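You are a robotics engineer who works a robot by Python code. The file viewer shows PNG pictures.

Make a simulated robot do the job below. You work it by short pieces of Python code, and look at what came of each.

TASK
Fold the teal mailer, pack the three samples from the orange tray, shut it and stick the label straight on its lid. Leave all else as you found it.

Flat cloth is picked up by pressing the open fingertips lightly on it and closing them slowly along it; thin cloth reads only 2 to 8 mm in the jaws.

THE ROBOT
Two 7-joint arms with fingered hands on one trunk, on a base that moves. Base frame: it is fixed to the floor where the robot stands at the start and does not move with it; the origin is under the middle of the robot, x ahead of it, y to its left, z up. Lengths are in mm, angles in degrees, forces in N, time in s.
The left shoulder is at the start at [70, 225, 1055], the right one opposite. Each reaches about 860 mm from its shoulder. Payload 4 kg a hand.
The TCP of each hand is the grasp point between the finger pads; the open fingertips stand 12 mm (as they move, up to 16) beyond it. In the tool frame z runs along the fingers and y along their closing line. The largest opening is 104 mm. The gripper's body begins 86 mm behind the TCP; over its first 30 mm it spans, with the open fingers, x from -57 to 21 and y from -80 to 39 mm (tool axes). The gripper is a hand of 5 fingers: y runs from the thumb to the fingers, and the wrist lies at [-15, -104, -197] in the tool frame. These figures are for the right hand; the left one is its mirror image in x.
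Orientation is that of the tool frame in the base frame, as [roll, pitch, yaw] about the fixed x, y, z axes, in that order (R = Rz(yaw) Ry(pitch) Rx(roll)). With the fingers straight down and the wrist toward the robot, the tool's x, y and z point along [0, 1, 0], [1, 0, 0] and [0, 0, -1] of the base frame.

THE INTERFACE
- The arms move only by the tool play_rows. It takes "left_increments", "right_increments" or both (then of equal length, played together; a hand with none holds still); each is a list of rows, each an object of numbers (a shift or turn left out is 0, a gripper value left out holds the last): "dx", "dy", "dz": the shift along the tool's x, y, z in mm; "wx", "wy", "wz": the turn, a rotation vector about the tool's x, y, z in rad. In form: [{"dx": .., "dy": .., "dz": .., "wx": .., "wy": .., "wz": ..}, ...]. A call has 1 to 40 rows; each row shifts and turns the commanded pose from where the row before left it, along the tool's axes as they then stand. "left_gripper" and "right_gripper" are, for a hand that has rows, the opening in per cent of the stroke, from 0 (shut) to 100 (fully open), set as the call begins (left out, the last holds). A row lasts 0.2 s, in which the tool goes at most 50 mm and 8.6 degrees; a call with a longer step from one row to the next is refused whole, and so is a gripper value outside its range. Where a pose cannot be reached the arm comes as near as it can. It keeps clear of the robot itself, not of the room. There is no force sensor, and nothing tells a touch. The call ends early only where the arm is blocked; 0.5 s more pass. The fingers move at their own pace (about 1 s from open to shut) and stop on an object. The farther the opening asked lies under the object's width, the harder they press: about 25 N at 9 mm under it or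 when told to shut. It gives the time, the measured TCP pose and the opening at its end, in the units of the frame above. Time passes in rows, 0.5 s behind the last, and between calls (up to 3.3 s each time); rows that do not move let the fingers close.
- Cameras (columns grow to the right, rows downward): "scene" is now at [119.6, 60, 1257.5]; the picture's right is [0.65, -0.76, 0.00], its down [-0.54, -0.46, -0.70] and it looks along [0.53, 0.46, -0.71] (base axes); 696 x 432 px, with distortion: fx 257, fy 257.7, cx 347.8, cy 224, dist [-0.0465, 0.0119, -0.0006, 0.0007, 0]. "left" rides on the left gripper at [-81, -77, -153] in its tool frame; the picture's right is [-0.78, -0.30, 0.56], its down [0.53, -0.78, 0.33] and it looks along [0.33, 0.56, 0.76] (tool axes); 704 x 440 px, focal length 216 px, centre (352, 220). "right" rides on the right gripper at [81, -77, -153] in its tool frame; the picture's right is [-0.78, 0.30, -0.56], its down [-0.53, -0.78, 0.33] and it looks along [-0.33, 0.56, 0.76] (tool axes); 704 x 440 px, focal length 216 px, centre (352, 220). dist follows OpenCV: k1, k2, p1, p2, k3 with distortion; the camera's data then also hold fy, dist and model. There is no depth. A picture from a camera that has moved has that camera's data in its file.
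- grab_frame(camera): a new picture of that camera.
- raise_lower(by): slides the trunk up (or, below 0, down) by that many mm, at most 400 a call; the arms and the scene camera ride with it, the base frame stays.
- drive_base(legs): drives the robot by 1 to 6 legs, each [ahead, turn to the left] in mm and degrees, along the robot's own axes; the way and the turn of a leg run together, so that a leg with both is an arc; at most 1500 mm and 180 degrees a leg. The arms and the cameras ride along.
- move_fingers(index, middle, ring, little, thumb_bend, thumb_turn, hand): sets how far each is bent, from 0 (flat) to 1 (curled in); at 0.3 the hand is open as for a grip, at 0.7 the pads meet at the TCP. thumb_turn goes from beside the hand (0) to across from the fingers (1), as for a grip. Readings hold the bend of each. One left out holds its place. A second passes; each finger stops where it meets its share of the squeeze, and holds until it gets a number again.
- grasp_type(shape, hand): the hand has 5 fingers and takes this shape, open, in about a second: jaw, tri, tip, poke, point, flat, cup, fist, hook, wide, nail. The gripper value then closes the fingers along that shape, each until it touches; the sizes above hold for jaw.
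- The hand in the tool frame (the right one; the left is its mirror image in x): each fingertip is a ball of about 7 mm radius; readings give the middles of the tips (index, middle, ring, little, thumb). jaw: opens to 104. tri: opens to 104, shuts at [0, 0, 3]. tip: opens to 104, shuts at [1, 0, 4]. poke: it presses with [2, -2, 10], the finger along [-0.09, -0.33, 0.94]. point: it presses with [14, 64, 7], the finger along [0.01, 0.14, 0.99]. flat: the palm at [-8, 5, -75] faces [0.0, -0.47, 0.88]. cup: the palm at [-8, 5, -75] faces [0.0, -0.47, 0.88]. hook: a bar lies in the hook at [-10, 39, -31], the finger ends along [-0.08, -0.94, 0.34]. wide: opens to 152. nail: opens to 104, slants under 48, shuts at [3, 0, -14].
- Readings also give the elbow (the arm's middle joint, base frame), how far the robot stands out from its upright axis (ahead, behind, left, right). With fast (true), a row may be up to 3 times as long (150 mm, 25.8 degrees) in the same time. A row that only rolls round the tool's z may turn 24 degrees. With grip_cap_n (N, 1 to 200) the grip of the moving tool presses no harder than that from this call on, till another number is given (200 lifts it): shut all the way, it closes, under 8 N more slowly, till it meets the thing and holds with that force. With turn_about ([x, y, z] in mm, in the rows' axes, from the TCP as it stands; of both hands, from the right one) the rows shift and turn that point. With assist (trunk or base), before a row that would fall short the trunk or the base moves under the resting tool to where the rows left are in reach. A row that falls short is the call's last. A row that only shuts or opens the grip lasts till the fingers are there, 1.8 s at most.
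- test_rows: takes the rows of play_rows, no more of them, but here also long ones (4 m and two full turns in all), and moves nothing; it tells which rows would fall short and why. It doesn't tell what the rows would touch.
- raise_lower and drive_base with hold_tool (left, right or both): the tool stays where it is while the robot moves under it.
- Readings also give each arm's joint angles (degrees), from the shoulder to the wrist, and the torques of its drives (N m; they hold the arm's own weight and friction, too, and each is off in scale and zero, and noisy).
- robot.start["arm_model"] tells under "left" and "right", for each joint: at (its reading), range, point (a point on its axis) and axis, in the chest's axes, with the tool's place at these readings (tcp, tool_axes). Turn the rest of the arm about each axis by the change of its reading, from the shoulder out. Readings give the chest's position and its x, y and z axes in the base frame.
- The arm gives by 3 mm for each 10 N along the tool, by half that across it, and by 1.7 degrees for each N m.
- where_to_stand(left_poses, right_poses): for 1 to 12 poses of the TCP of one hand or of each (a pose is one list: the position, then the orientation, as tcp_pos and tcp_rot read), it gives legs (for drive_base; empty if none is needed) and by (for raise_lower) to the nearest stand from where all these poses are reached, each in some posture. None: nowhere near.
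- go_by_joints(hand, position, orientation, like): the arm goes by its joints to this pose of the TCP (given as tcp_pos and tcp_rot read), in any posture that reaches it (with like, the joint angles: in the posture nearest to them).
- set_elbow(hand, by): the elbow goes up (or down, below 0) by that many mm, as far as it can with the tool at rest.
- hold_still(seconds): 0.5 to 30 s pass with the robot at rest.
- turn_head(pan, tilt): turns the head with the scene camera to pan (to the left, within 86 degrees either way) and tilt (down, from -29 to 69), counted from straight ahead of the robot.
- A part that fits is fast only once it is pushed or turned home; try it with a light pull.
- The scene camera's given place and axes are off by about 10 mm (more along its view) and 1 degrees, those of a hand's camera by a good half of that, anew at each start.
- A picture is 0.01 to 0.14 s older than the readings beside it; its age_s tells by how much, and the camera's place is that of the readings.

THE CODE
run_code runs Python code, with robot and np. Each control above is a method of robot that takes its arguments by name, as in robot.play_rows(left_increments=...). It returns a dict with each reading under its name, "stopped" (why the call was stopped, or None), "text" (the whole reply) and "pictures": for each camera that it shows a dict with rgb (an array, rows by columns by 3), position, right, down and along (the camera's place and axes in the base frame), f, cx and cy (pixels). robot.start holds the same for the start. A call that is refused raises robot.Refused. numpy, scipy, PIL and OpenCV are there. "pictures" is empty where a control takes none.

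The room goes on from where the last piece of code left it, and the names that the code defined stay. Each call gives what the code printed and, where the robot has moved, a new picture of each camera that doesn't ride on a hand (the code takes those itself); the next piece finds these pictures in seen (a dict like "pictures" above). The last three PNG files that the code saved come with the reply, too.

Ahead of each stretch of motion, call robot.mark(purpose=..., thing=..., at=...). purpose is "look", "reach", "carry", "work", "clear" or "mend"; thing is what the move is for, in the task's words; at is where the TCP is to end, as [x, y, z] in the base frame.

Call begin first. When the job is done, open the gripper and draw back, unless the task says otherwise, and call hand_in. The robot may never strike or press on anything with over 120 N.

Request:
begin()

```text
The code runs in /workdir/runs/start0.
time_s: 0.0
left_tcp_pos: [373.7, 510.5, 983.0]
left_tcp_rot: [-180.0, 0.0, 90.0]
left_opening: 103.4
left_shape: jaw
left_bend: [0.3, 0.3, 0.3, 0.3, 0.3, 0.97]
left_fingertips: [[-6.3, 57.8, 3.3], [10.1, 59.3, 4.1], [28.2, 60.2, -0.4], [43.2, 57.1, -18.9], [0.4, -58.7, 1.5]]
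left_joint angles: [57.6, 117.4, -46.8, 114.2, 106.4, -59.4, 3.9]
left_joint torques: [2.29, 9.03, 5.57, -1.65, -0.09, 1.06, 0.0]
left_elbow: [-39.9, 528.6, 1141.0]
right_tcp_pos: [435.0, 73.0, 994.6]
right_tcp_rot: [180.0, 0.0, 89.9]
right_opening: 103.6
right_shape: jaw
right_bend: [0.3, 0.3, 0.3, 0.3, 0.3, 0.97]
right_fingertips: [[5.6, 58.3, 2.7], [-10.6, 59.8, 4.0], [-28.0, 60.0, 0.2], [-43.1, 57.1, -18.6], [0.4, -59.6, 3.0]]
right_joint angles: [112.9, 7.9, -85.7, 108.3, -102.6, 96.5, -80.8]
right_joint torques: [12.98, 2.5, 6.7, -2.54, -0.93, 0.19, 0.05]
right_elbow: [373.9, -252.2, 1184.5]
trunk travel left (down, up): [-550.0, 390.0]
robot x, y, heading: [0.0, -1.8, -0.1]
stands out: [511.0, 270.0, 594.0, 310.0]
chest position: [-0.0, 2.1, 1055.1]
chest axes: [[1.0, 0.0, -0.0001], [0.0, 1.0, -0.0002], [0.0001, 0.0002, 1.0]]
head pan, tilt: [40.7, 45.4]
at 0 s; pictures: scene
```

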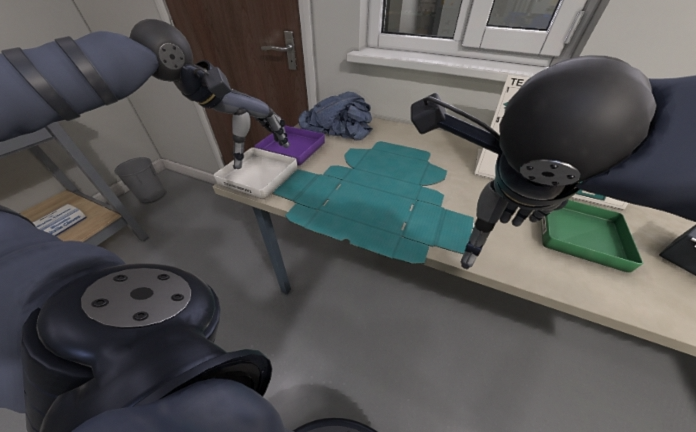

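```python
from PIL import Image
import json
print(robot.start.keys())
print(robot.start['text'])
for k,v in robot.start.items():
    if k not in('pictures','text'): print(k,v)
P={}
for c in ['scene','left','right']:
    r=robot.grab_frame(camera=c)
    p=r['pictures'][c]; P[c]=p
    print({k:v for k,v in p.items() if k!='rgb'})
    Image.fromarray(p['rgb']).resize((1400,880),Image.LANCZOS).save(c+'.png')
```

```text
dict_keys(['stopped', 'text', 'time_s', 'left_tcp_pos', 'left_tcp_rot', 'left_opening', 'left_shape', 'left_bend', 'left_fingertips', 'left_joint angles', 'left_joint torques', 'left_elbow', 'right_tcp_pos', 'right_tcp_rot', 'right_opening', 'right_shape', 'right_bend', 'right_fingertips', 'right_joint angles', 'right_joint torques', 'right_elbow', 'trunk travel left (down, up)', 'robot x, y, heading', 'stands out', 'chest position', 'chest axes', 'head pan, tilt', 'pictures', 'arm_model'])
time_s: 0.0
left_tcp_pos: [373.7, 510.5, 983.0]
left_tcp_rot: [-180.0, 0.0, 90.0]
left_opening: 103.4
left_shape: jaw
left_bend: [0.3, 0.3, 0.3, 0.3, 0.3, 0.97]
left_fingertips: [[-6.3, 57.8, 3.3], [10.1, 59.3, 4.1], [28.2, 60.2, -0.4], [43.2, 57.1, -18.9], [0.4, -58.7, 1.5]]
left_joint angles: [57.6, 117.4, -46.8, 114.2, 106.4, -59.4, 3.9]
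left_joint torques: [2.29, 9.03, 5.57, -1.65, -0.09, 1.06, 0.0]
left_elbow: [-39.9, 528.6, 1141.0]
right_tcp_pos: [435.0, 73.0, 994.6]
right_tcp_rot: [180.0, 0.0, 89.9]
right_opening: 103.6
right_shape: jaw
right_bend: [0.3, 0.3, 0.3, 0.3, 0.3, 0.97]
right_fingertips: [[5.6, 58.3, 2.7], [-10.6, 59.8, 4.0], [-28.0, 60.0, 0.2], [-43.1, 57.1, -18.6], [0.4, -59.6, 3.0]]
right_joint angles: [112.9, 7.9, -85.7, 108.3, -102.6, 96.5, -80.8]
right_joint torques: [12.98, 2.5, 6.7, -2.54, -0.93, 0.19, 0.05]
right_elbow: [373.9, -252.2, 1184.5]
trunk travel left (down, up): [-550.0, 390.0]
robot x, y, heading: [0.0, -1.8, -0.1]
stands out: [511.0, 270.0, 594.0, 310.0]
chest position: [-0.0, 2.1, 1055.1]
chest axes: [[1.0, 0.0, -0.0001], [0.0, 1.0, -0.0002], [0.0001, 0.0002, 1.0]]
head pan, tilt: [40.7, 45.4]
stopped None
time_s 0.0
left_tcp_pos [373.7, 510.5, 983.0]
left_tcp_rot [-180.0, 0.0, 90.0]
left_opening 103.4
left_shape jaw
left_bend [0.3, 0.3, 0.3, 0.3, 0.3, 0.97]
left_fingertips [[-6.3, 57.8, 3.3], [10.1, 59.3, 4.1], [28.2, 60.2, -0.4], [43.2, 57.1, -18.9], [0.4, -58.7, 1.5]]
left_joint angles [57.6, 117.4, -46.8, 114.2, 106.4, -59.4, 3.9]
left_joint torques [2.29, 9.03, 5.57, -1.65, -0.09, 1.06, 0.0]
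left_elbow [-39.9, 528.6, 1141.0]
right_tcp_pos [435.0, 73.0, 994.6]
right_tcp_rot [180.0, 0.0, 89.9]
right_opening 103.6
right_shape jaw
right_bend [0.3, 0.3, 0.3, 0.3, 0.3, 0.97]
right_fingertips [[5.6, 58.3, 2.7], [-10.6, 59.8, 4.0], [-28.0, 60.0, 0.2], [-43.1, 57.1, -18.6], [0.4, -59.6, 3.0]]
right_joint angles [112.9, 7.9, -85.7, 108.3, -102.6, 96.5, -80.8]
right_joint torques [12.98, 2.5, 6.7, -2.54, -0.93, 0.19, 0.05]
right_elbow [373.9, -252.2, 1184.5]
trunk travel left (down, up) [-550.0, 390.0]
robot x, y, heading [0.0, -1.8, -0.1]
stands out [511.0, 270.0, 594.0, 310.0]
chest position [-0.0, 2.1, 1055.1]
chest axes [[1.0, 0.0, -0.0001], [0.0, 1.0, -0.0002], [0.0001, 0.0002, 1.0]]
head pan, tilt [40.7, 45.4]
arm_model {'left': {'at': [57.58, 117.37, -46.76, 114.17, 106.39, -59.39, 3.86], 'range': [[-66.0, 170.0], [-23.0, 147.0], [-147.0, 147.0], [2.0, 144.0], [-164.0, 164.0], [-115.0, 115.0], [-172.0, 172.0]], 'point': [[69.9, 154.8, 0.1], [69.9, 224.8, 0.1], [31.5, 312.7, 24.5], [-39.9, 524.5, 86.1], [58.9, 537.7, 103.5], [268.1, 525.5, 126.7], [301.2, 525.5, 82.8]], 'axis': [[0.0, -1.0, -0.0002], [0.5361, -0.0002, 0.8442], [0.388, -0.888, -0.2466], [0.123, 0.3151, -0.9411], [-0.9922, 0.0581, -0.1103], [-0.0538, -0.9977, -0.0413], [-0.602, -0.0006, 0.7985]], 'slides': [False, False, False, False, False, False, False], 'tcp': [372.5, 510.6, -70.5], 'tool_axes': [[0.0, 1.0, 0.0008], [1.0, 0.0, 0.0002], [0.0002, 0.0008, -1.0]]}, 'right': {'at': [112.93, 7.95, -85.68, 108.34, -102.56, 96.51, -80.84], 'range': [[-66.0, 170.0], [-23.0, 147.0], [-147.0, 147.0], [2.0, 144.0], [-164.0, 164.0], [-115.0, 115.0], [-172.0, 172.0]], 'point': [[69.9, -155.2, 0.0], [69.9, -225.2, 0.0], [160.2, -238.9, 38.2], [372.8, -251.1, 129.8], [371.5, -150.2, 137.5], [330.5, 56.5, 136.6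], [363.6, 56.6, 92.6]], 'axis': [[0.0, -1.0, -0.0002], [0.3897, 0.0002, -0.921], [0.9121, -0.1383, 0.3859], [-0.3981, -0.0748, 0.9143], [-0.1944, 0.9809, -0.0044], [-0.7884, -0.1589, -0.5943], [0.6019, 0.0002, -0.7986]], 'slides': [False, False, False, False, False, False, False], 'tcp': [434.9, 71.6, -60.7], 'tool_axes': [[0.0, 1.0, 0.0003], [1.0, 0.0, 0.0001], [0.0001, 0.0003, -1.0]]}}
{'position': array([ 119.6,   60. , 1257.5]), 'right': array([ 6.520e-01, -7.583e-01,  1.000e-04]), 'down': array([-0.5404, -0.4647, -0.7014]), 'along': array([ 0.5319,  0.4572, -0.7128]), 'f': 257.0, 'cx': 347.8, 'cy': 224.0, 'fy': 257.7, 'dist': array([-0.0465,  0.0119, -0.0006,  0.0007,  0.    ]), 'model': 'radial', 'age_s': 0.024}
{'position': array([ 296. ,  429.1, 1136.7]), 'right': array([-0.2957, -0.7752, -0.5583]), 'down': array([-0.7768,  0.5353, -0.3318]), 'along': array([ 0.5561,  0.3356, -0.7604]), 'f': 216.2, 'cx': 352.0, 'cy': 220.0, 'age_s': 0.051}
{'position': array([ 359.8,  152.8, 1147.3]), 'right': array([ 0.2961, -0.7755,  0.5575]), 'down': array([-0.7773, -0.5348, -0.3312]), 'along': array([ 0.5551, -0.3353, -0.7612]), 'f': 216.2, 'cx': 352.0, 'cy': 220.0, 'age_s': 0.047}
at 0 s; pictures: scene.png, left.png, right.png
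```

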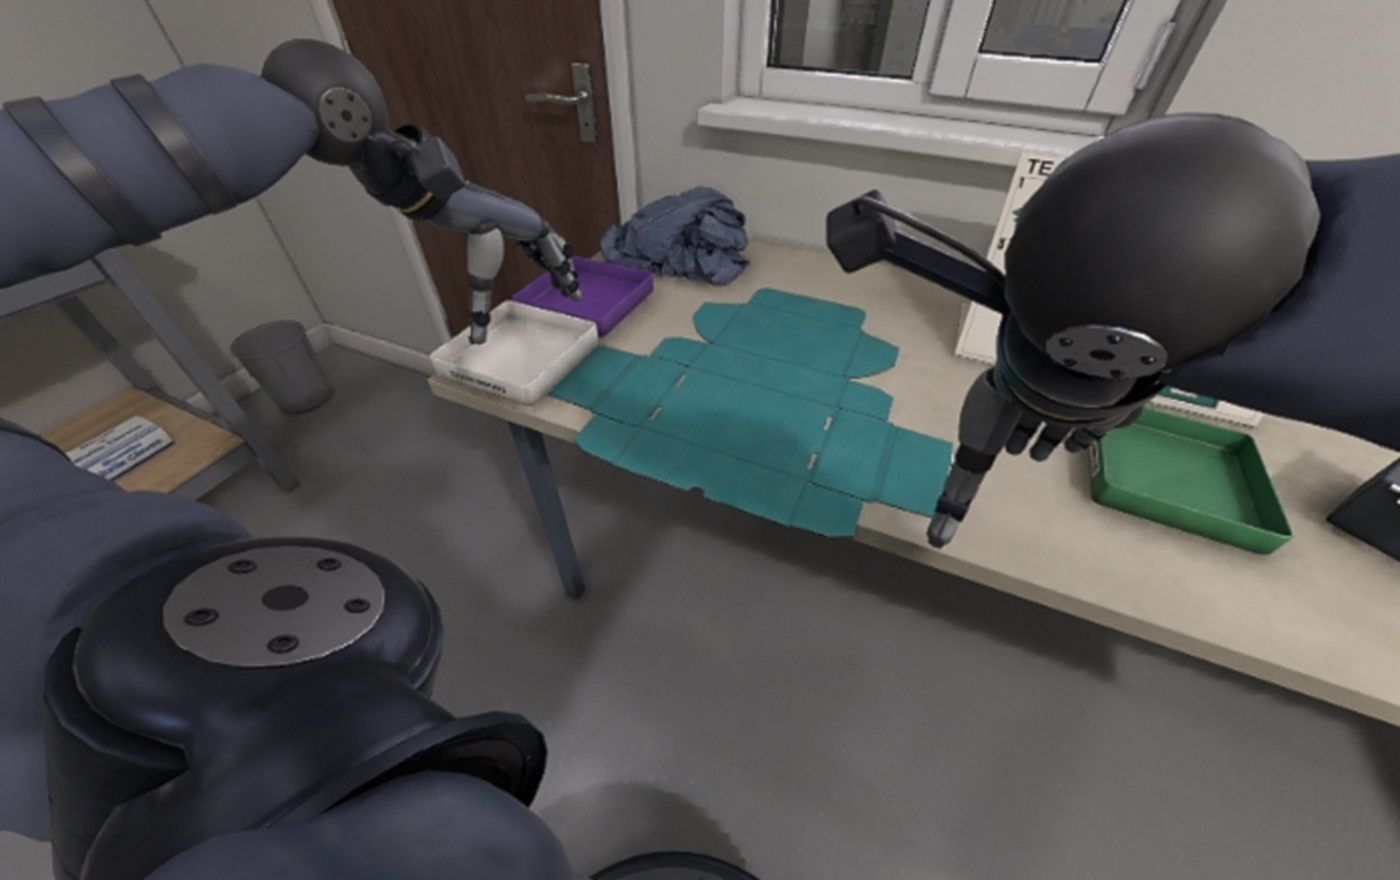

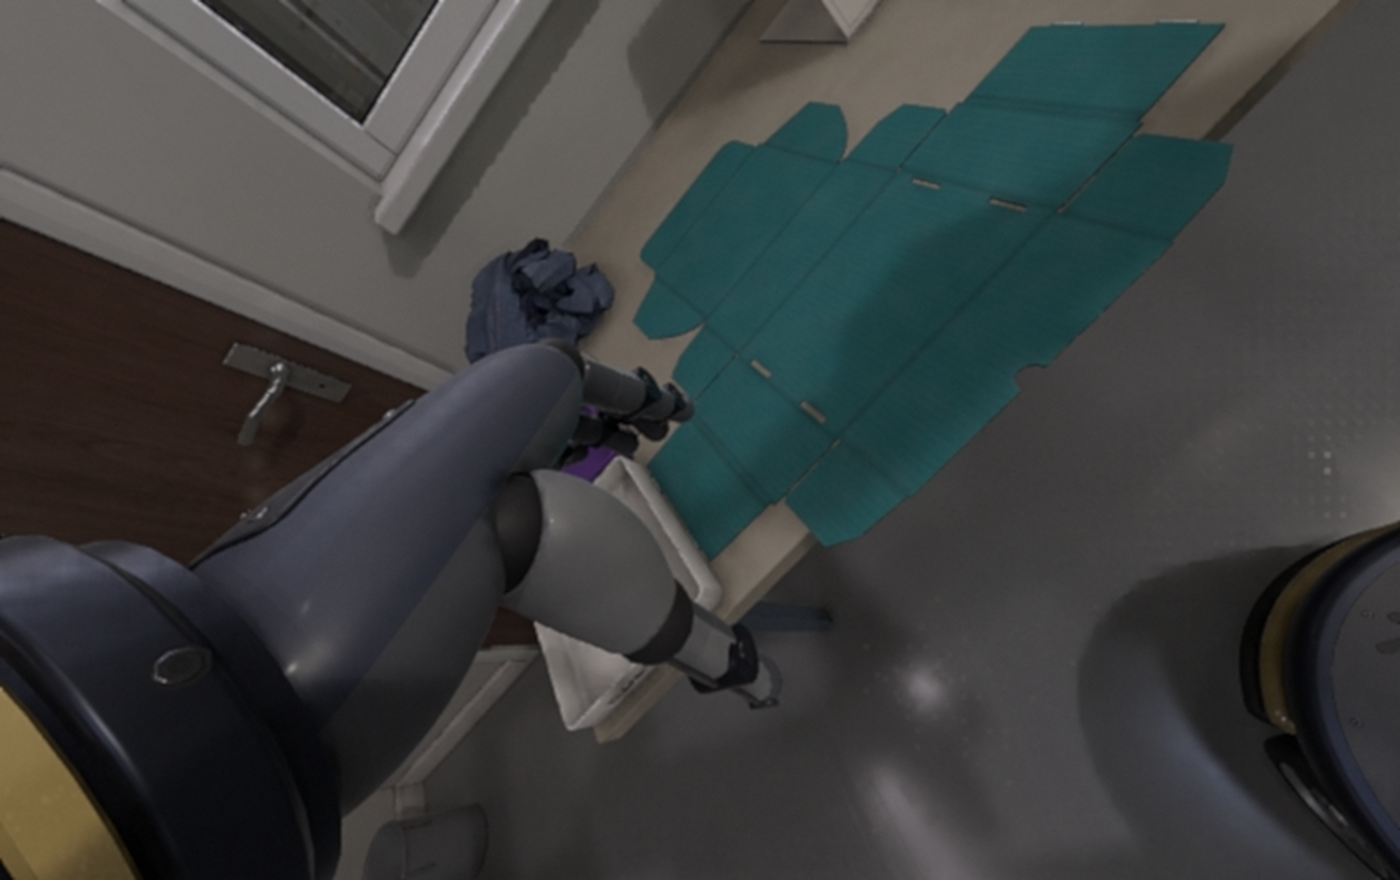

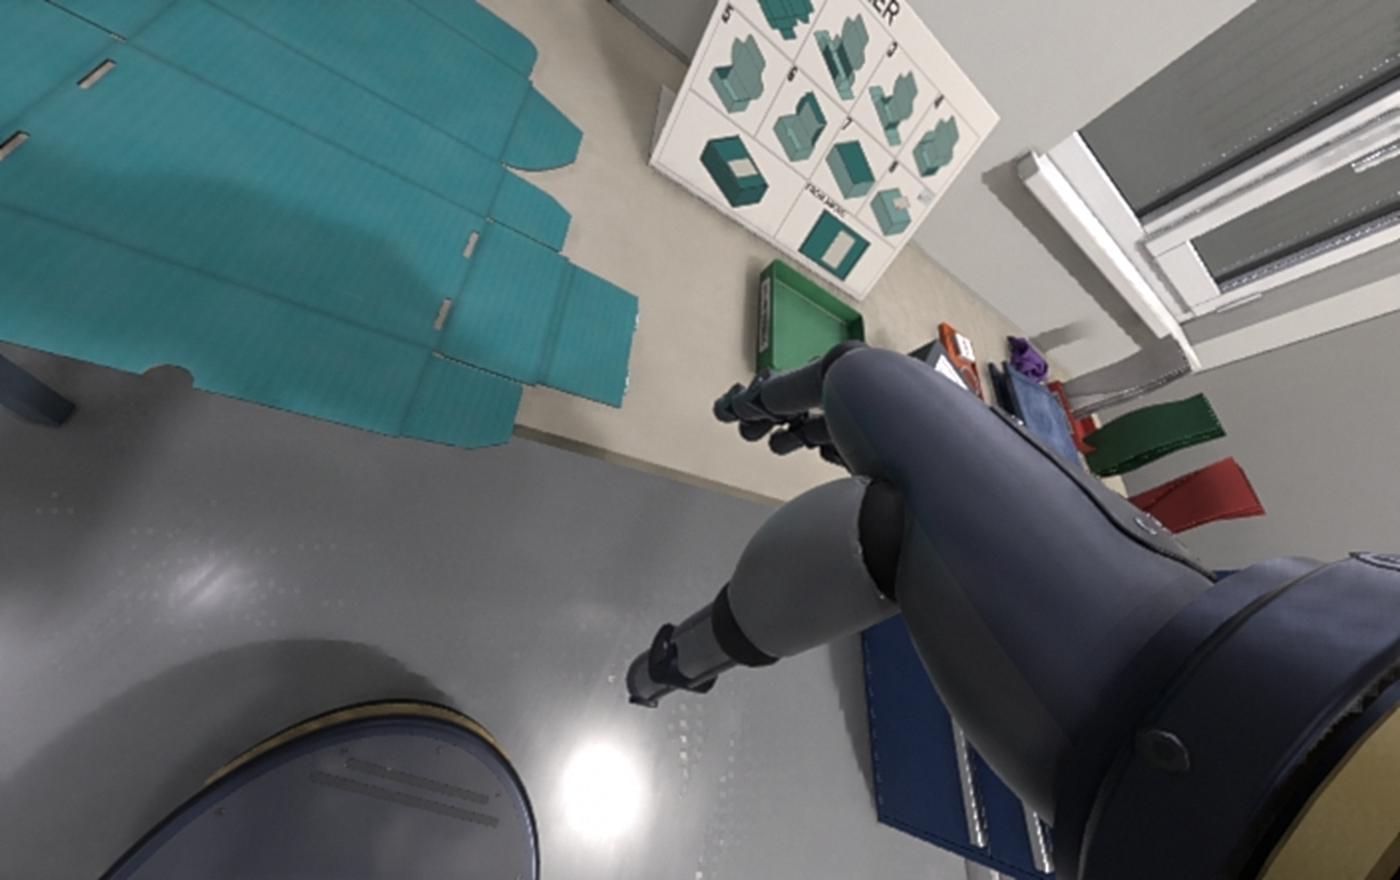

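```python
import cv2
from scipy.spatial.transform import Rotation as Rot
def ray(p,u,v):
    if 'dist' in p and p.get('dist') is not None:
        K=np.array([[p['f'],0,p['cx']],[0,p.get('fy',p['f']),p['cy']],[0,0,1.]])
        x,y=cv2.undistortPoints(np.array([[[u,v]]],float),K,np.array(p['dist'],float))[0,0]
    else:
        x=(u-p['cx'])/p['f']; y=(v-p['cy'])/p['f']
    d=x*np.array(p['right'])+y*np.array(p['down'])+np.array(p['along'])
    return np.array(p['position'],float),d/np.linalg.norm(d)
def onz(p,u,v,z):
    o,d=ray(p,u,v); return o+d*(z-o[2])/d[2]
def proj(p,X):
    X=np.atleast_2d(np.array(X,float))-np.array(p['position'])
    c=np.stack([X@p['right'],X@p['down'],X@p['along']],1)
    x=c[:,0]/c[:,2]; y=c[:,1]/c[:,2]
    if 'dist' in p and p.get('dist') is not None:
        k1,k2,p1,p2,k3=p['dist']; r2=x*x+y*y; s=1+k1*r2+k2*r2*r2+k3*r2**3
        x,y=x*s+2*p1*x*y+p2*(r2+2*x*x), y*s+p1*(r2+2*y*y)+2*p2*x*y
    return np.stack([p['f']*x+p['cx'],p.get('fy',p['f'])*y+p['cy']],1)
def tri(*obs):
    A=np.zeros((3,3));b=np.zeros(3);rs=[]
    for p,u,v in obs:
        o,d=ray(p,u,v);M=np.eye(3)-np.outer(d,d);A+=M;b+=M@o;rs.append((o,M))
    X=np.linalg.solve(A,b)
    return X,[round(float(np.linalg.norm(M@(X-o))),1) for o,M in rs]
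def crop(p,box,s,name,grid=20):
    x0,y0,x1,y1=box
    im=cv2.resize(p['rgb'][y0:y1,x0:x1],None,fx=s,fy=s,interpolation=cv2.INTER_CUBIC)
    im=np.ascontiguousarray(im)
    if grid:
        for x in range((x0//grid+1)*grid,x1,grid):
            X=int((x-x0+.5)*s);cv2.line(im,(X,0),(X,8),(255,255,0),1);cv2.putText(im,str(x),(X-12,20),0,.4,(255,255,0),1)
        for y in range((y0//grid+1)*grid,y1,grid):
            Y=int((y-y0+.5)*s);cv2.line(im,(0,Y),(8,Y),(255,255,0),1);cv2.putText(im,str(y),(10,Y+4),0,.4,(255,255,0),1)
    Image.fromarray(im).save(name)
def avg(c,n=6):
    ps=[robot.grab_frame(camera=c)['pictures'][c] for i in range(n)]
    p=dict(ps[-1]);p['rgb']=np.mean([q['rgb'].astype(float) for q in ps],0).round().astype(np.uint8);return p
P0={c:avg(c) for c in ['scene','left','right']}
p=P0['right']
src=np.float32([[363,-20],[499,59],[431,149],[325,81]])
src=np.float32([[395,-42],[499,59],[431,149],[325,81]])
M=cv2.getPerspectiveTransform(src,np.float32([[0,0],[1000,0],[1000,900],[0,900]]))
Image.fromarray(cv2.warpPerspective(p['rgb'],M,(1000,900),flags=cv2.INTER_CUBIC)).save('card.png')
crop(p,(440,130,640,290),6,'c2.png')
print(tri((P0['scene'],828/2*696/700,423/2*432/440),(P0['left'],926/2*704/700,184/2),(P0['right'],471/2*704/700,245/2)))
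print(tri((P0['scene'],813/2*696/700,460/2*432/440),(P0['left'],1007/2*704/700,204/2),(P0['right'],443/2*704/700,314/2)))
print(tri((P0['scene'],681/2*696/700,381/2*432/440),(P0['left'],761/2*704/700,368/2),(P0['right'],98/2*704/700,73/2)))
```

```text
(array([644.79630668, 273.54821034, 788.09634162]), [9.1, 2.3, 8.9])
(array([568.83470813, 250.5637552 , 788.63778194]), [7.8, 2.7, 7.8])
(array([583.06643846, 492.01632296, 784.48268805]), [7.8, 2.3, 6.8])
at 0 s; pictures: card.png, c2.png
```

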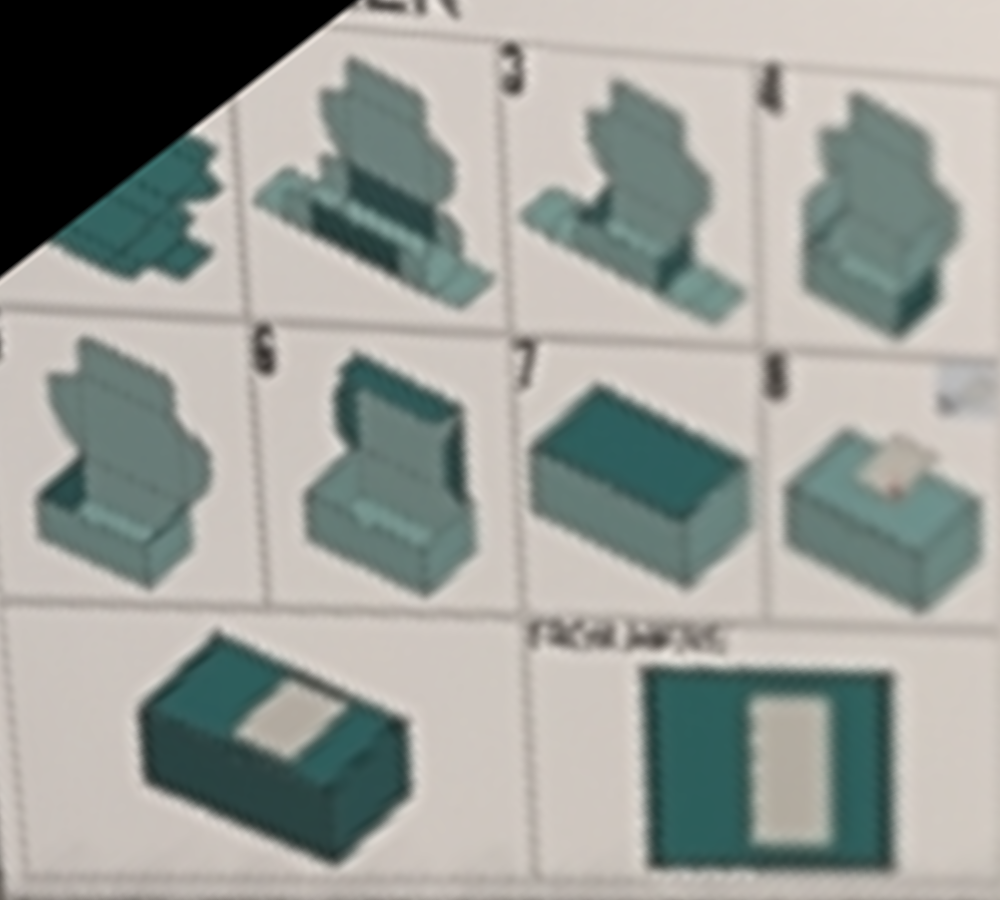

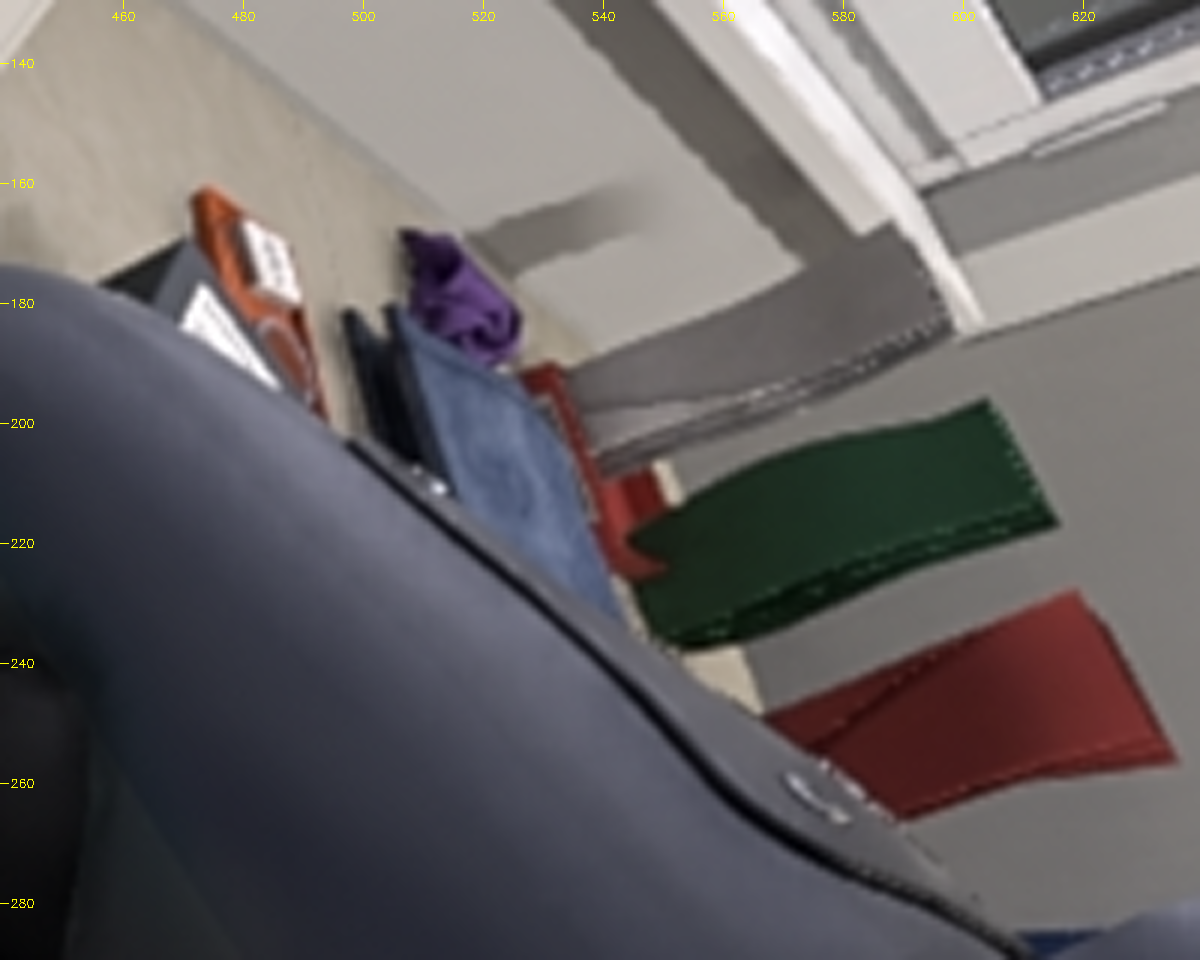

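```python
def ortho(p,z,xr,yr,s=1.5,name=None,T=None,grid=50):
    # image: up=+x, right=-y
    xs=np.arange(xr[1],xr[0],-1/s); ys=np.arange(yr[1],yr[0],-1/s)
    Y,X=np.meshgrid(ys,xs)
    pts=np.stack([X.ravel(),Y.ravel(),np.full(X.size,z)],1)
    if T is not None: pts=pts@T[:3,:3].T+T[:3,3]
    uv=proj(p,pts)
    bad=((pts-p['position'])@p['along'])<0.25*np.linalg.norm(pts-p['position'],axis=1)
    uv[bad]=-100
    uv=uv.reshape(*X.shape,2).astype(np.float32)
    im=cv2.remap(p['rgb'],uv[...,0],uv[...,1],cv2.INTER_CUBIC)
    if grid:
        for x in range(int(np.ceil(xr[0]/grid))*grid,int(xr[1]),grid):
            for y in range(int(np.ceil(yr[0]/grid))*grid,int(yr[1]),grid):
                cv2.circle(im,(int(round((yr[1]-y)*s)),int(round((xr[1]-x)*s))),1,(255,255,0),-1)
            cv2.putText(im,str(x),(2,int((xr[1]-x)*s)+4),0,.4,(255,255,0),1)
        for y in range(int(np.ceil(yr[0]/grid))*grid,int(yr[1]),grid):
            cv2.putText(im,str(y),(int((yr[1]-y)*s)-12,12),0,.4,(255,255,0),1)
    if name: Image.fromarray(im).save(name)
    return im
for c in P0: ortho(P0[c],788,(300,1150),(-300,900),1.15,'o_'+c+'.png')
```

```text
at 0 s; pictures: o_scene.png, o_left.png, o_right.png
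```

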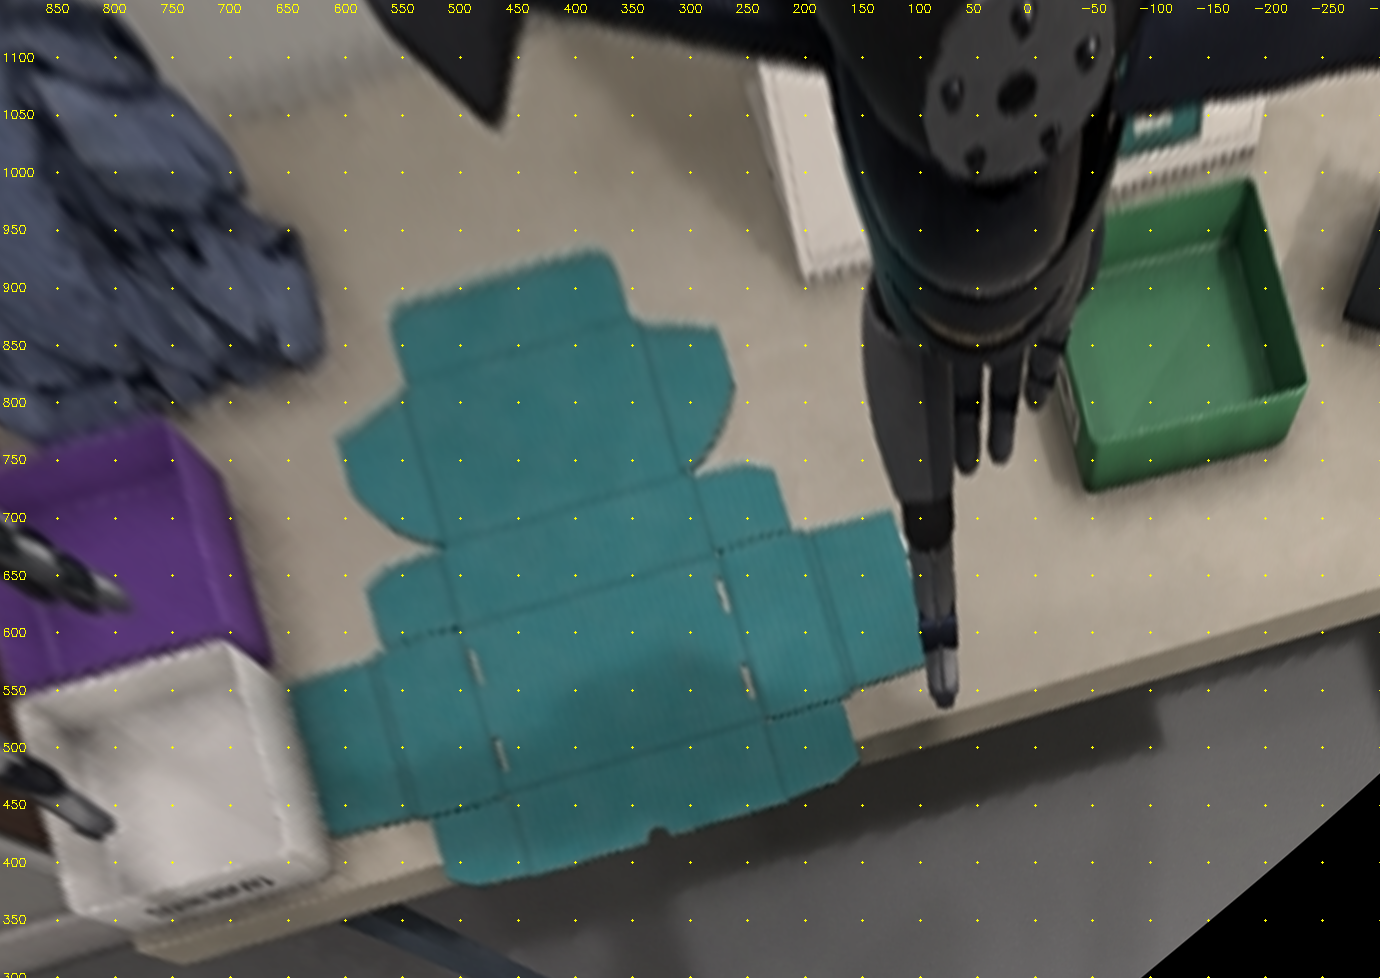

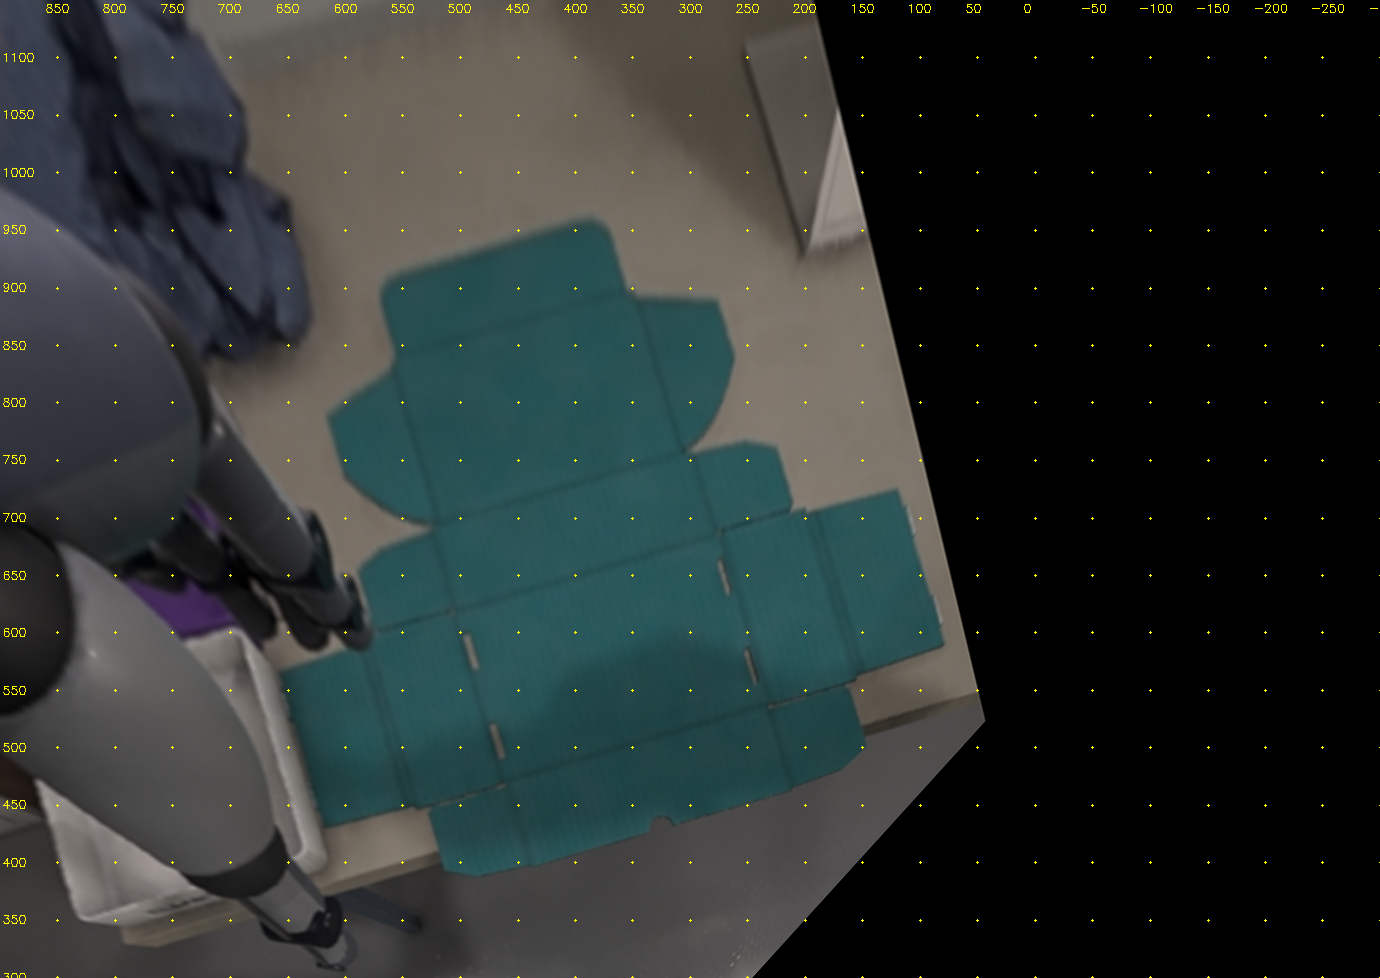

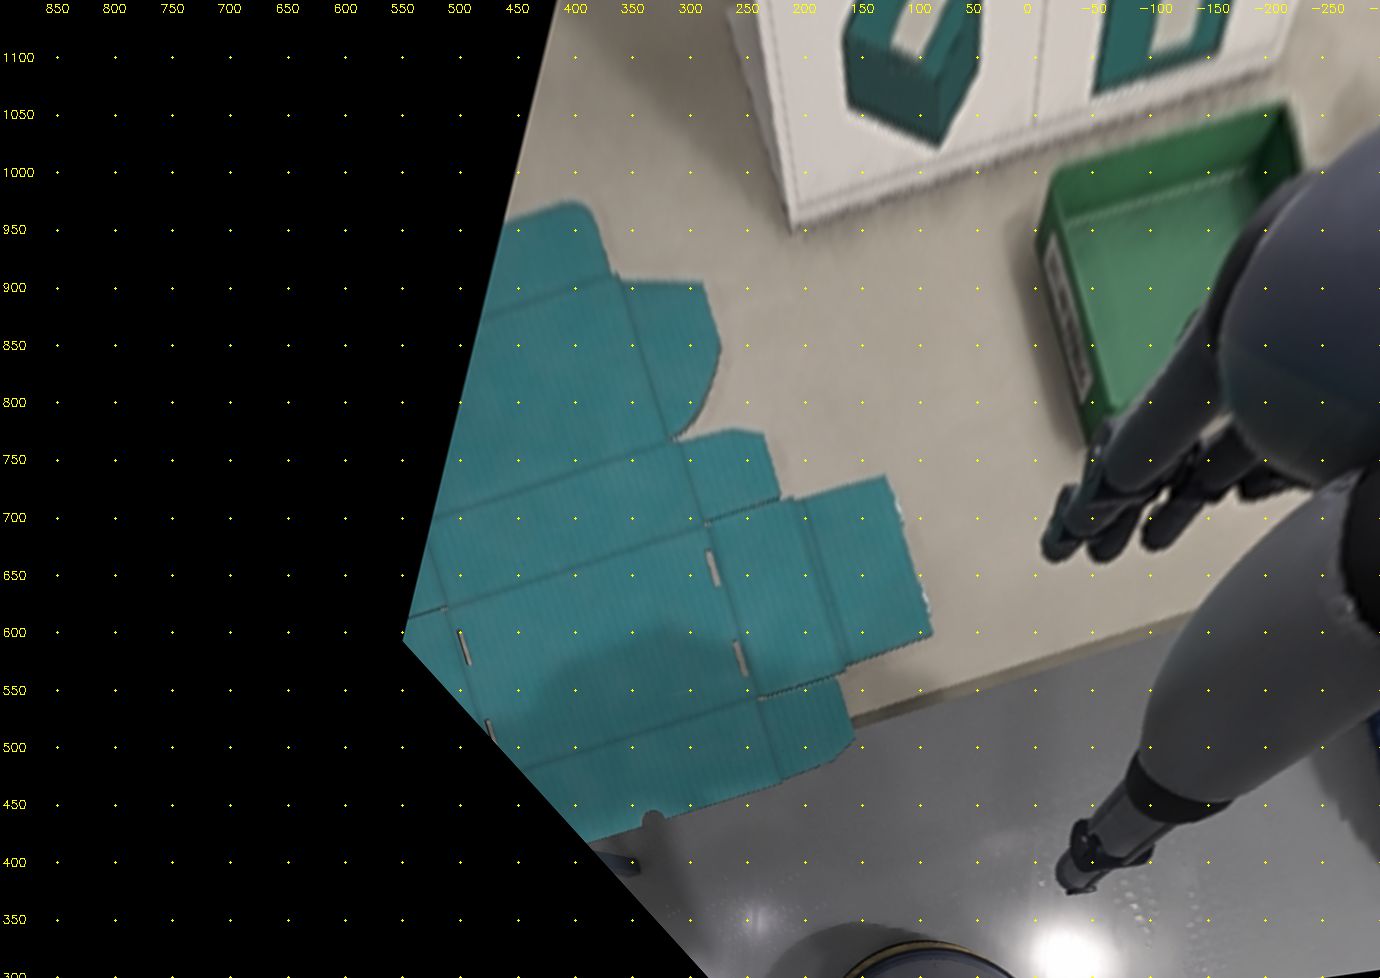

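```python
crop(P0['left'],(300,0,630,290),4,'a.png')
crop(P0['right'],(0,0,400,240),3.5,'b.png')
crop(P0['scene'],(260,130,490,280),6,'c.png',10)
for uv in [(145,244),(286,292),(150,204),(552,336)]: print(onz(P0['scene'],*uv,0))
```

```text
[  53.47490767 1752.59753046    0.        ]
[441.91511623 783.51932913   0.        ]
[ 233.31006334 2151.75240117    0.        ]
[1127.17310512 -396.06674709    0.        ]
at 0 s; pictures: a.png, b.png, c.png
```

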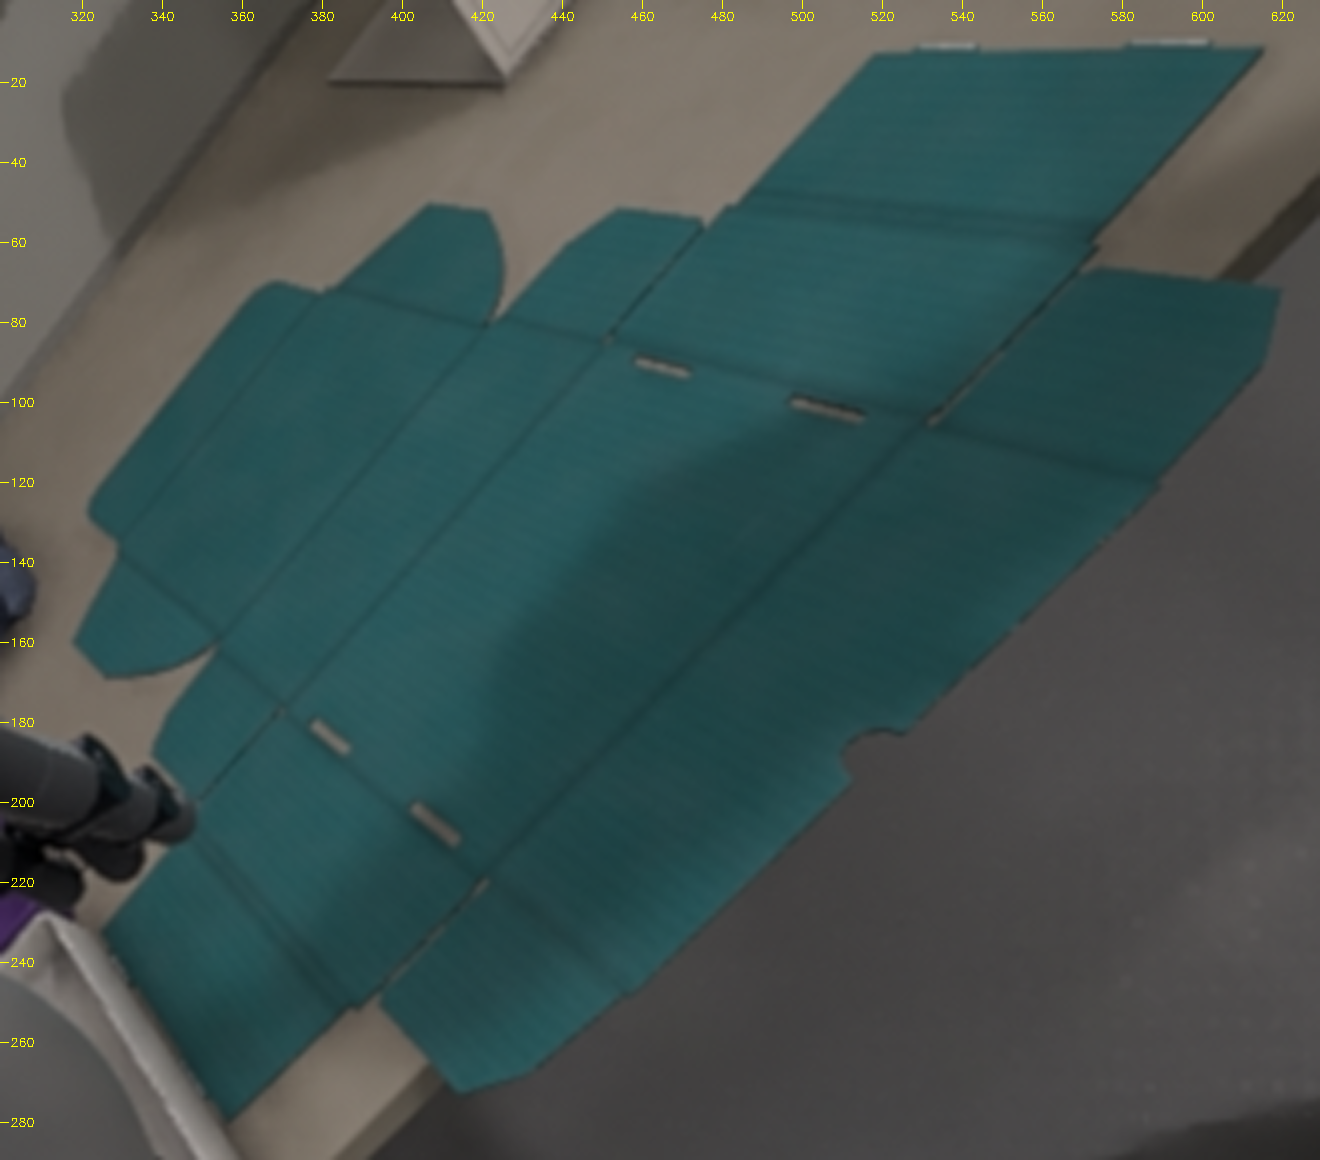

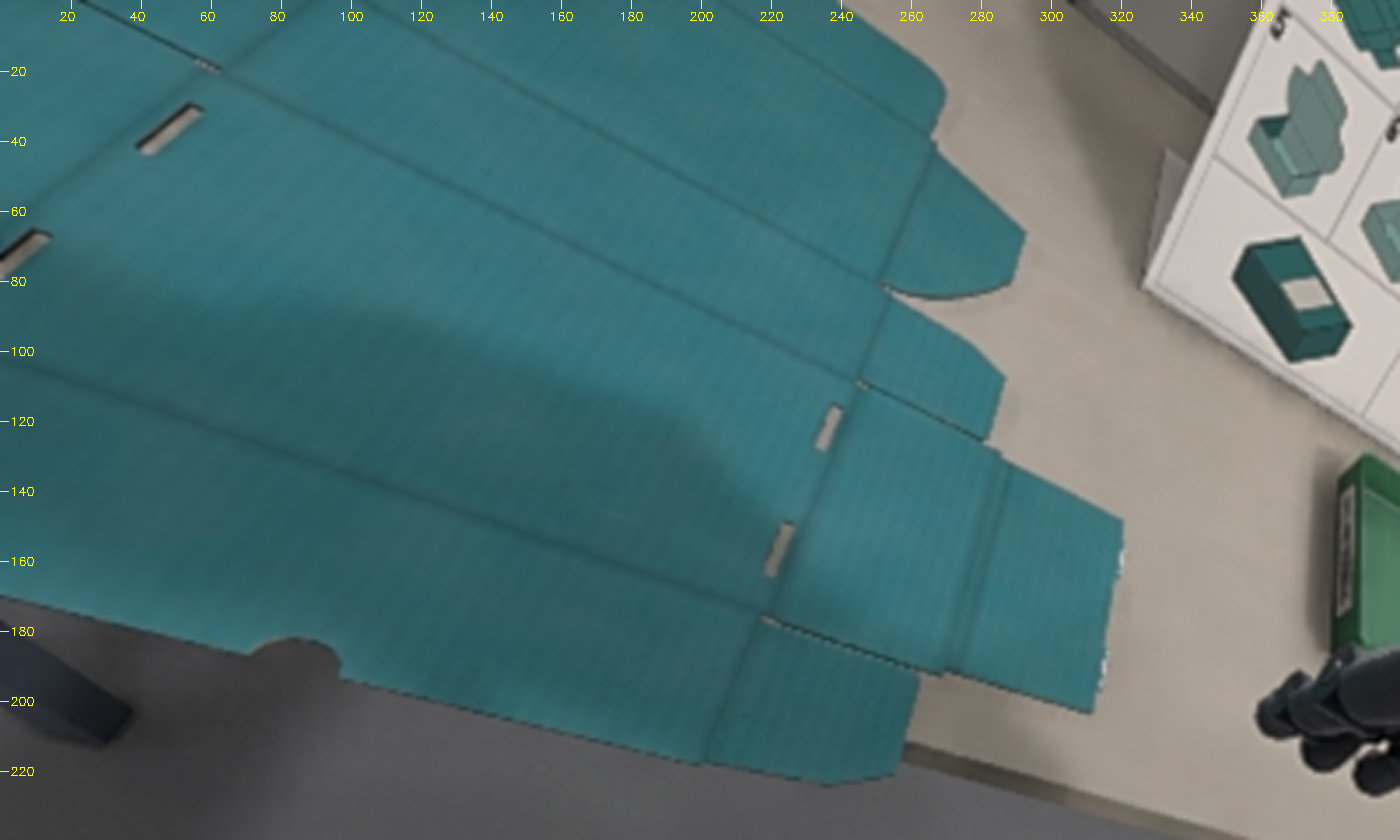

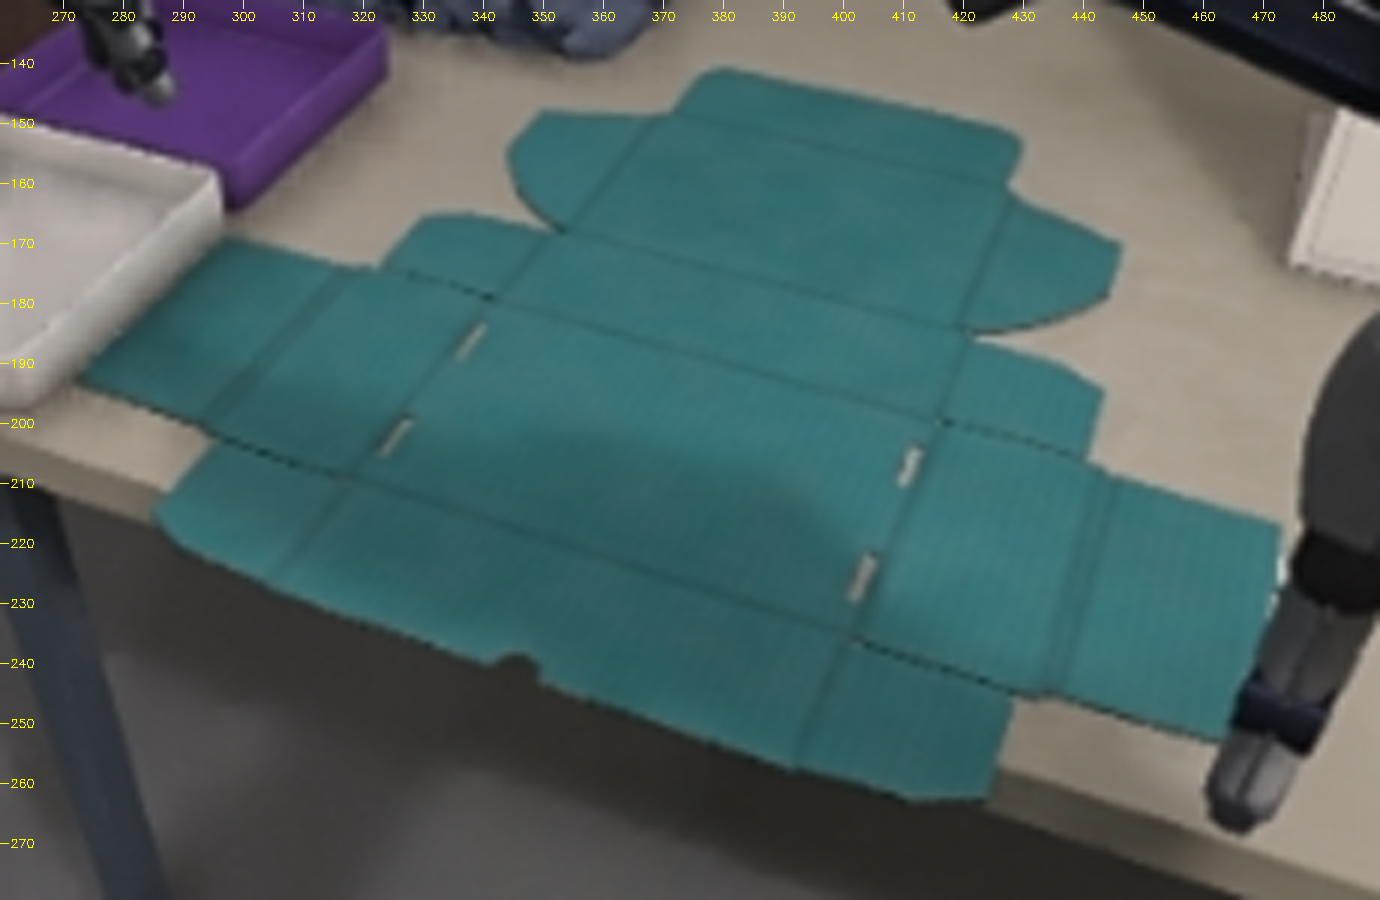

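```python
from scipy.optimize import least_squares
def uncrop(XY,x0,y0,s): return ((XY[0]+.5)/s-.5+x0,(XY[1]+.5)/s-.5+y0)
F={'sRb':((662,367),(829,427),(910,466)),'sRf':((828,409),(779,549),(862,577)),'sLb':((331,737),(170,129),(470,342)),'sLf':((436,823),None,(395,437)),
'iRb':((875,54),(1123,520),(1281,525)),'iRf':((1264,47),(1093,712),None),'eRf1':((1098,268),(920,675),(1013,698)),'eRf2':((1281,290),(897,775),(987,798)),
'eRb1':((702,217),(989,440),(1087,460)),'eRb2':((618,208),(1005,377),(1103,390)),'dR1':((429,204),(1026,234),(1122,245)),'dR2':((487,212),(1012,284),(1109,296)),
'dL1':((73,642),None,(543,110)),'dL2':((108,677),None,(506,152)),'nR':((907,734),(341,678),(541,682)),'nL':((852,780),(246,655),(492,663)),
'iLf':((228,1120),None,(76,380)),'eLf1':((381,1000),None,(217,440)),'eLf2':((462,1094),None,(156,513)),
'bRb':((607,341),(860,384),(938,421)),'bRf':((929,424),(765,619),(851,637)),'bLb':((285,708),(218,70),(497,299)),'bLf':((488,880),None,(357,478)),
'card':((506,77),(1143,287),(1289,266))}
cr={'left':(300,0,4),'right':(0,0,3.5),'scene':(260,130,6)}
OBS=[]
for k,v in F.items():
    for c,xy in zip(['left','right','scene'],v):
        if xy: OBS.append((k,c,uncrop(xy,*cr[c])))
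def corr(p,d):
    # d: rotvec(3, cam axes), shift (3, cam axes)
    R=np.stack([p['right'],p['down'],p['along']],1)
    U,_,Vt=np.linalg.svd(R);R=U@Vt
    R2=R@Rot.from_rotvec(d[:3]).as_matrix()
    q=dict(p);q['right'],q['down'],q['along']=R2.T;q['position']=np.array(p['position'])+R@d[3:6];return q
names=list(F);cams=['left','right','scene']
X0=np.array([tri(*[(P0[c],*uv) for k,c,uv in OBS if k==n])[0] for n in names])
def res(x,flat):
    D=x[:18].reshape(3,6);z0=x[18];X=x[19:].reshape(-1,3)
    Q={c:corr(P0[c],D[i]) for i,c in enumerate(cams)}
    r=[(proj(Q[c],X[names.index(k)])[0]-uv)/0.4 for k,c,uv in OBS]
    r+=[D[0]/([.006]*3+[3.5]*3),D[1]/([.006]*3+[3.5]*3),D[2]/([.011]*3+[6,6,10])]
    r+=[np.array([(X[i,2]-z0)/0.5 for i,n in enumerate(names) if n[0] in flat])]
    return np.concatenate(r)
s=least_squares(res,np.r_[np.zeros(18),788,X0.ravel()],args=('sb',),x_scale=np.r_[np.tile([.01]*3+[5]*3,3),np.ones(1+X0.size)])
print(s.cost,s.x[18]);D=s.x[:18].reshape(3,6);print(np.c_[np.degrees(D[:,:3]),D[:,3:]].round(2))
X=s.x[19:].reshape(-1,3);XX=dict(zip(names,X))
cen=np.mean([XX[k] for k in['bRb','bRf','bLb','bLf']],0)
vv=XX['bLb']+XX['bLf']-XX['bRb']-XX['bRf'];th=np.arctan2(-vv[0],vv[1]);print(cen,np.degrees(th))
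Rb=Rot.from_euler('z',th).as_matrix()
for n in names: print(n,((XX[n]-cen)@Rb).round(1))
CAL={c:D[i].copy() for i,c in enumerate(cams)}
cov=np.linalg.inv(s.jac.T@s.jac);print('sz',cov[18,18]**.5)
```

```text
22.090264682780333 793.5765176859032
[[-0.   -0.41 -0.31  0.41  0.07  2.4 ]
 [-0.45 -0.52  0.35  0.87  2.37 -0.84]
 [ 0.4   0.3  -0.59 -0.83 -6.53 -2.04]]
[575.58000321 372.61761539 793.55834383] 16.753448759817623
sRb [  40.2 -111.8    0. ]
sRf [ -40.6 -111.7    0.2]
sLb [ 3.960e+01  1.129e+02 -1.000e-01]
sLf [-40.8 113.2   0. ]
iRb [  70.4 -274.7    0.5]
iRf [ -68.9 -274.4    1. ]
eRf1 [ -82.5 -184.5    2.2]
eRf2 [-133.4 -186.5   -0.2]
eRb1 [  83.6 -187.    -0.9]
eRb2 [ 133.9 -185.5    1.2]
dR1 [ 271.2 -174.4   -0.6]
dR2 [ 220.2 -175.3   -1.8]
dL1 [268.4 174.5   0.6]
dL2 [212.4 173.8   1.1]
nR [-152.1  -10.2    1. ]
nL [-151.4   12.1    1.1]
iLf [-68.4 275.5  -0.6]
eLf1 [-83.5 184.7   4.6]
eLf2 [-133.5  186.9   -0.6]
bRb [  77.2 -117.2    0. ]
bRf [ -77.2 -116.4   -0. ]
bLb [ 77.2 116.8   0. ]
bLf [-77.2 116.8  -0. ]
card [ 290.3 -260.9    1.3]
sz 6.26164118499582
at 0 s; pictures: none, as the robot has not moved
```

```python
a=cv2.resize(P0['left']['rgb'][290:370,320:410],None,fx=7,fy=7,interpolation=cv2.INTER_CUBIC)
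b=cv2.resize(P0['right']['rgb'][290:370,300:390],None,fx=7,fy=7,interpolation=cv2.INTER_CUBIC)
c=cv2.resize(P0['right']['rgb'][165:245,345:435],None,fx=7,fy=7,interpolation=cv2.INTER_CUBIC)
d=cv2.resize(P0['scene']['rgb'][100:180,215:305],None,fx=7,fy=7,interpolation=cv2.INTER_CUBIC)
im=np.vstack([np.hstack([a,b]),np.hstack([c,d])])
im=(255*(im/255.)**0.6).astype(np.uint8)
Image.fromarray(im).save('a.png')
crop(P0['scene'],(100,0,330,200),5,'b.png')
import inspect
print([m for m in dir(robot) if not m.startswith('_')])
```

```text
['Refused', 'start']
at 0 s; pictures: a.png, b.png
```

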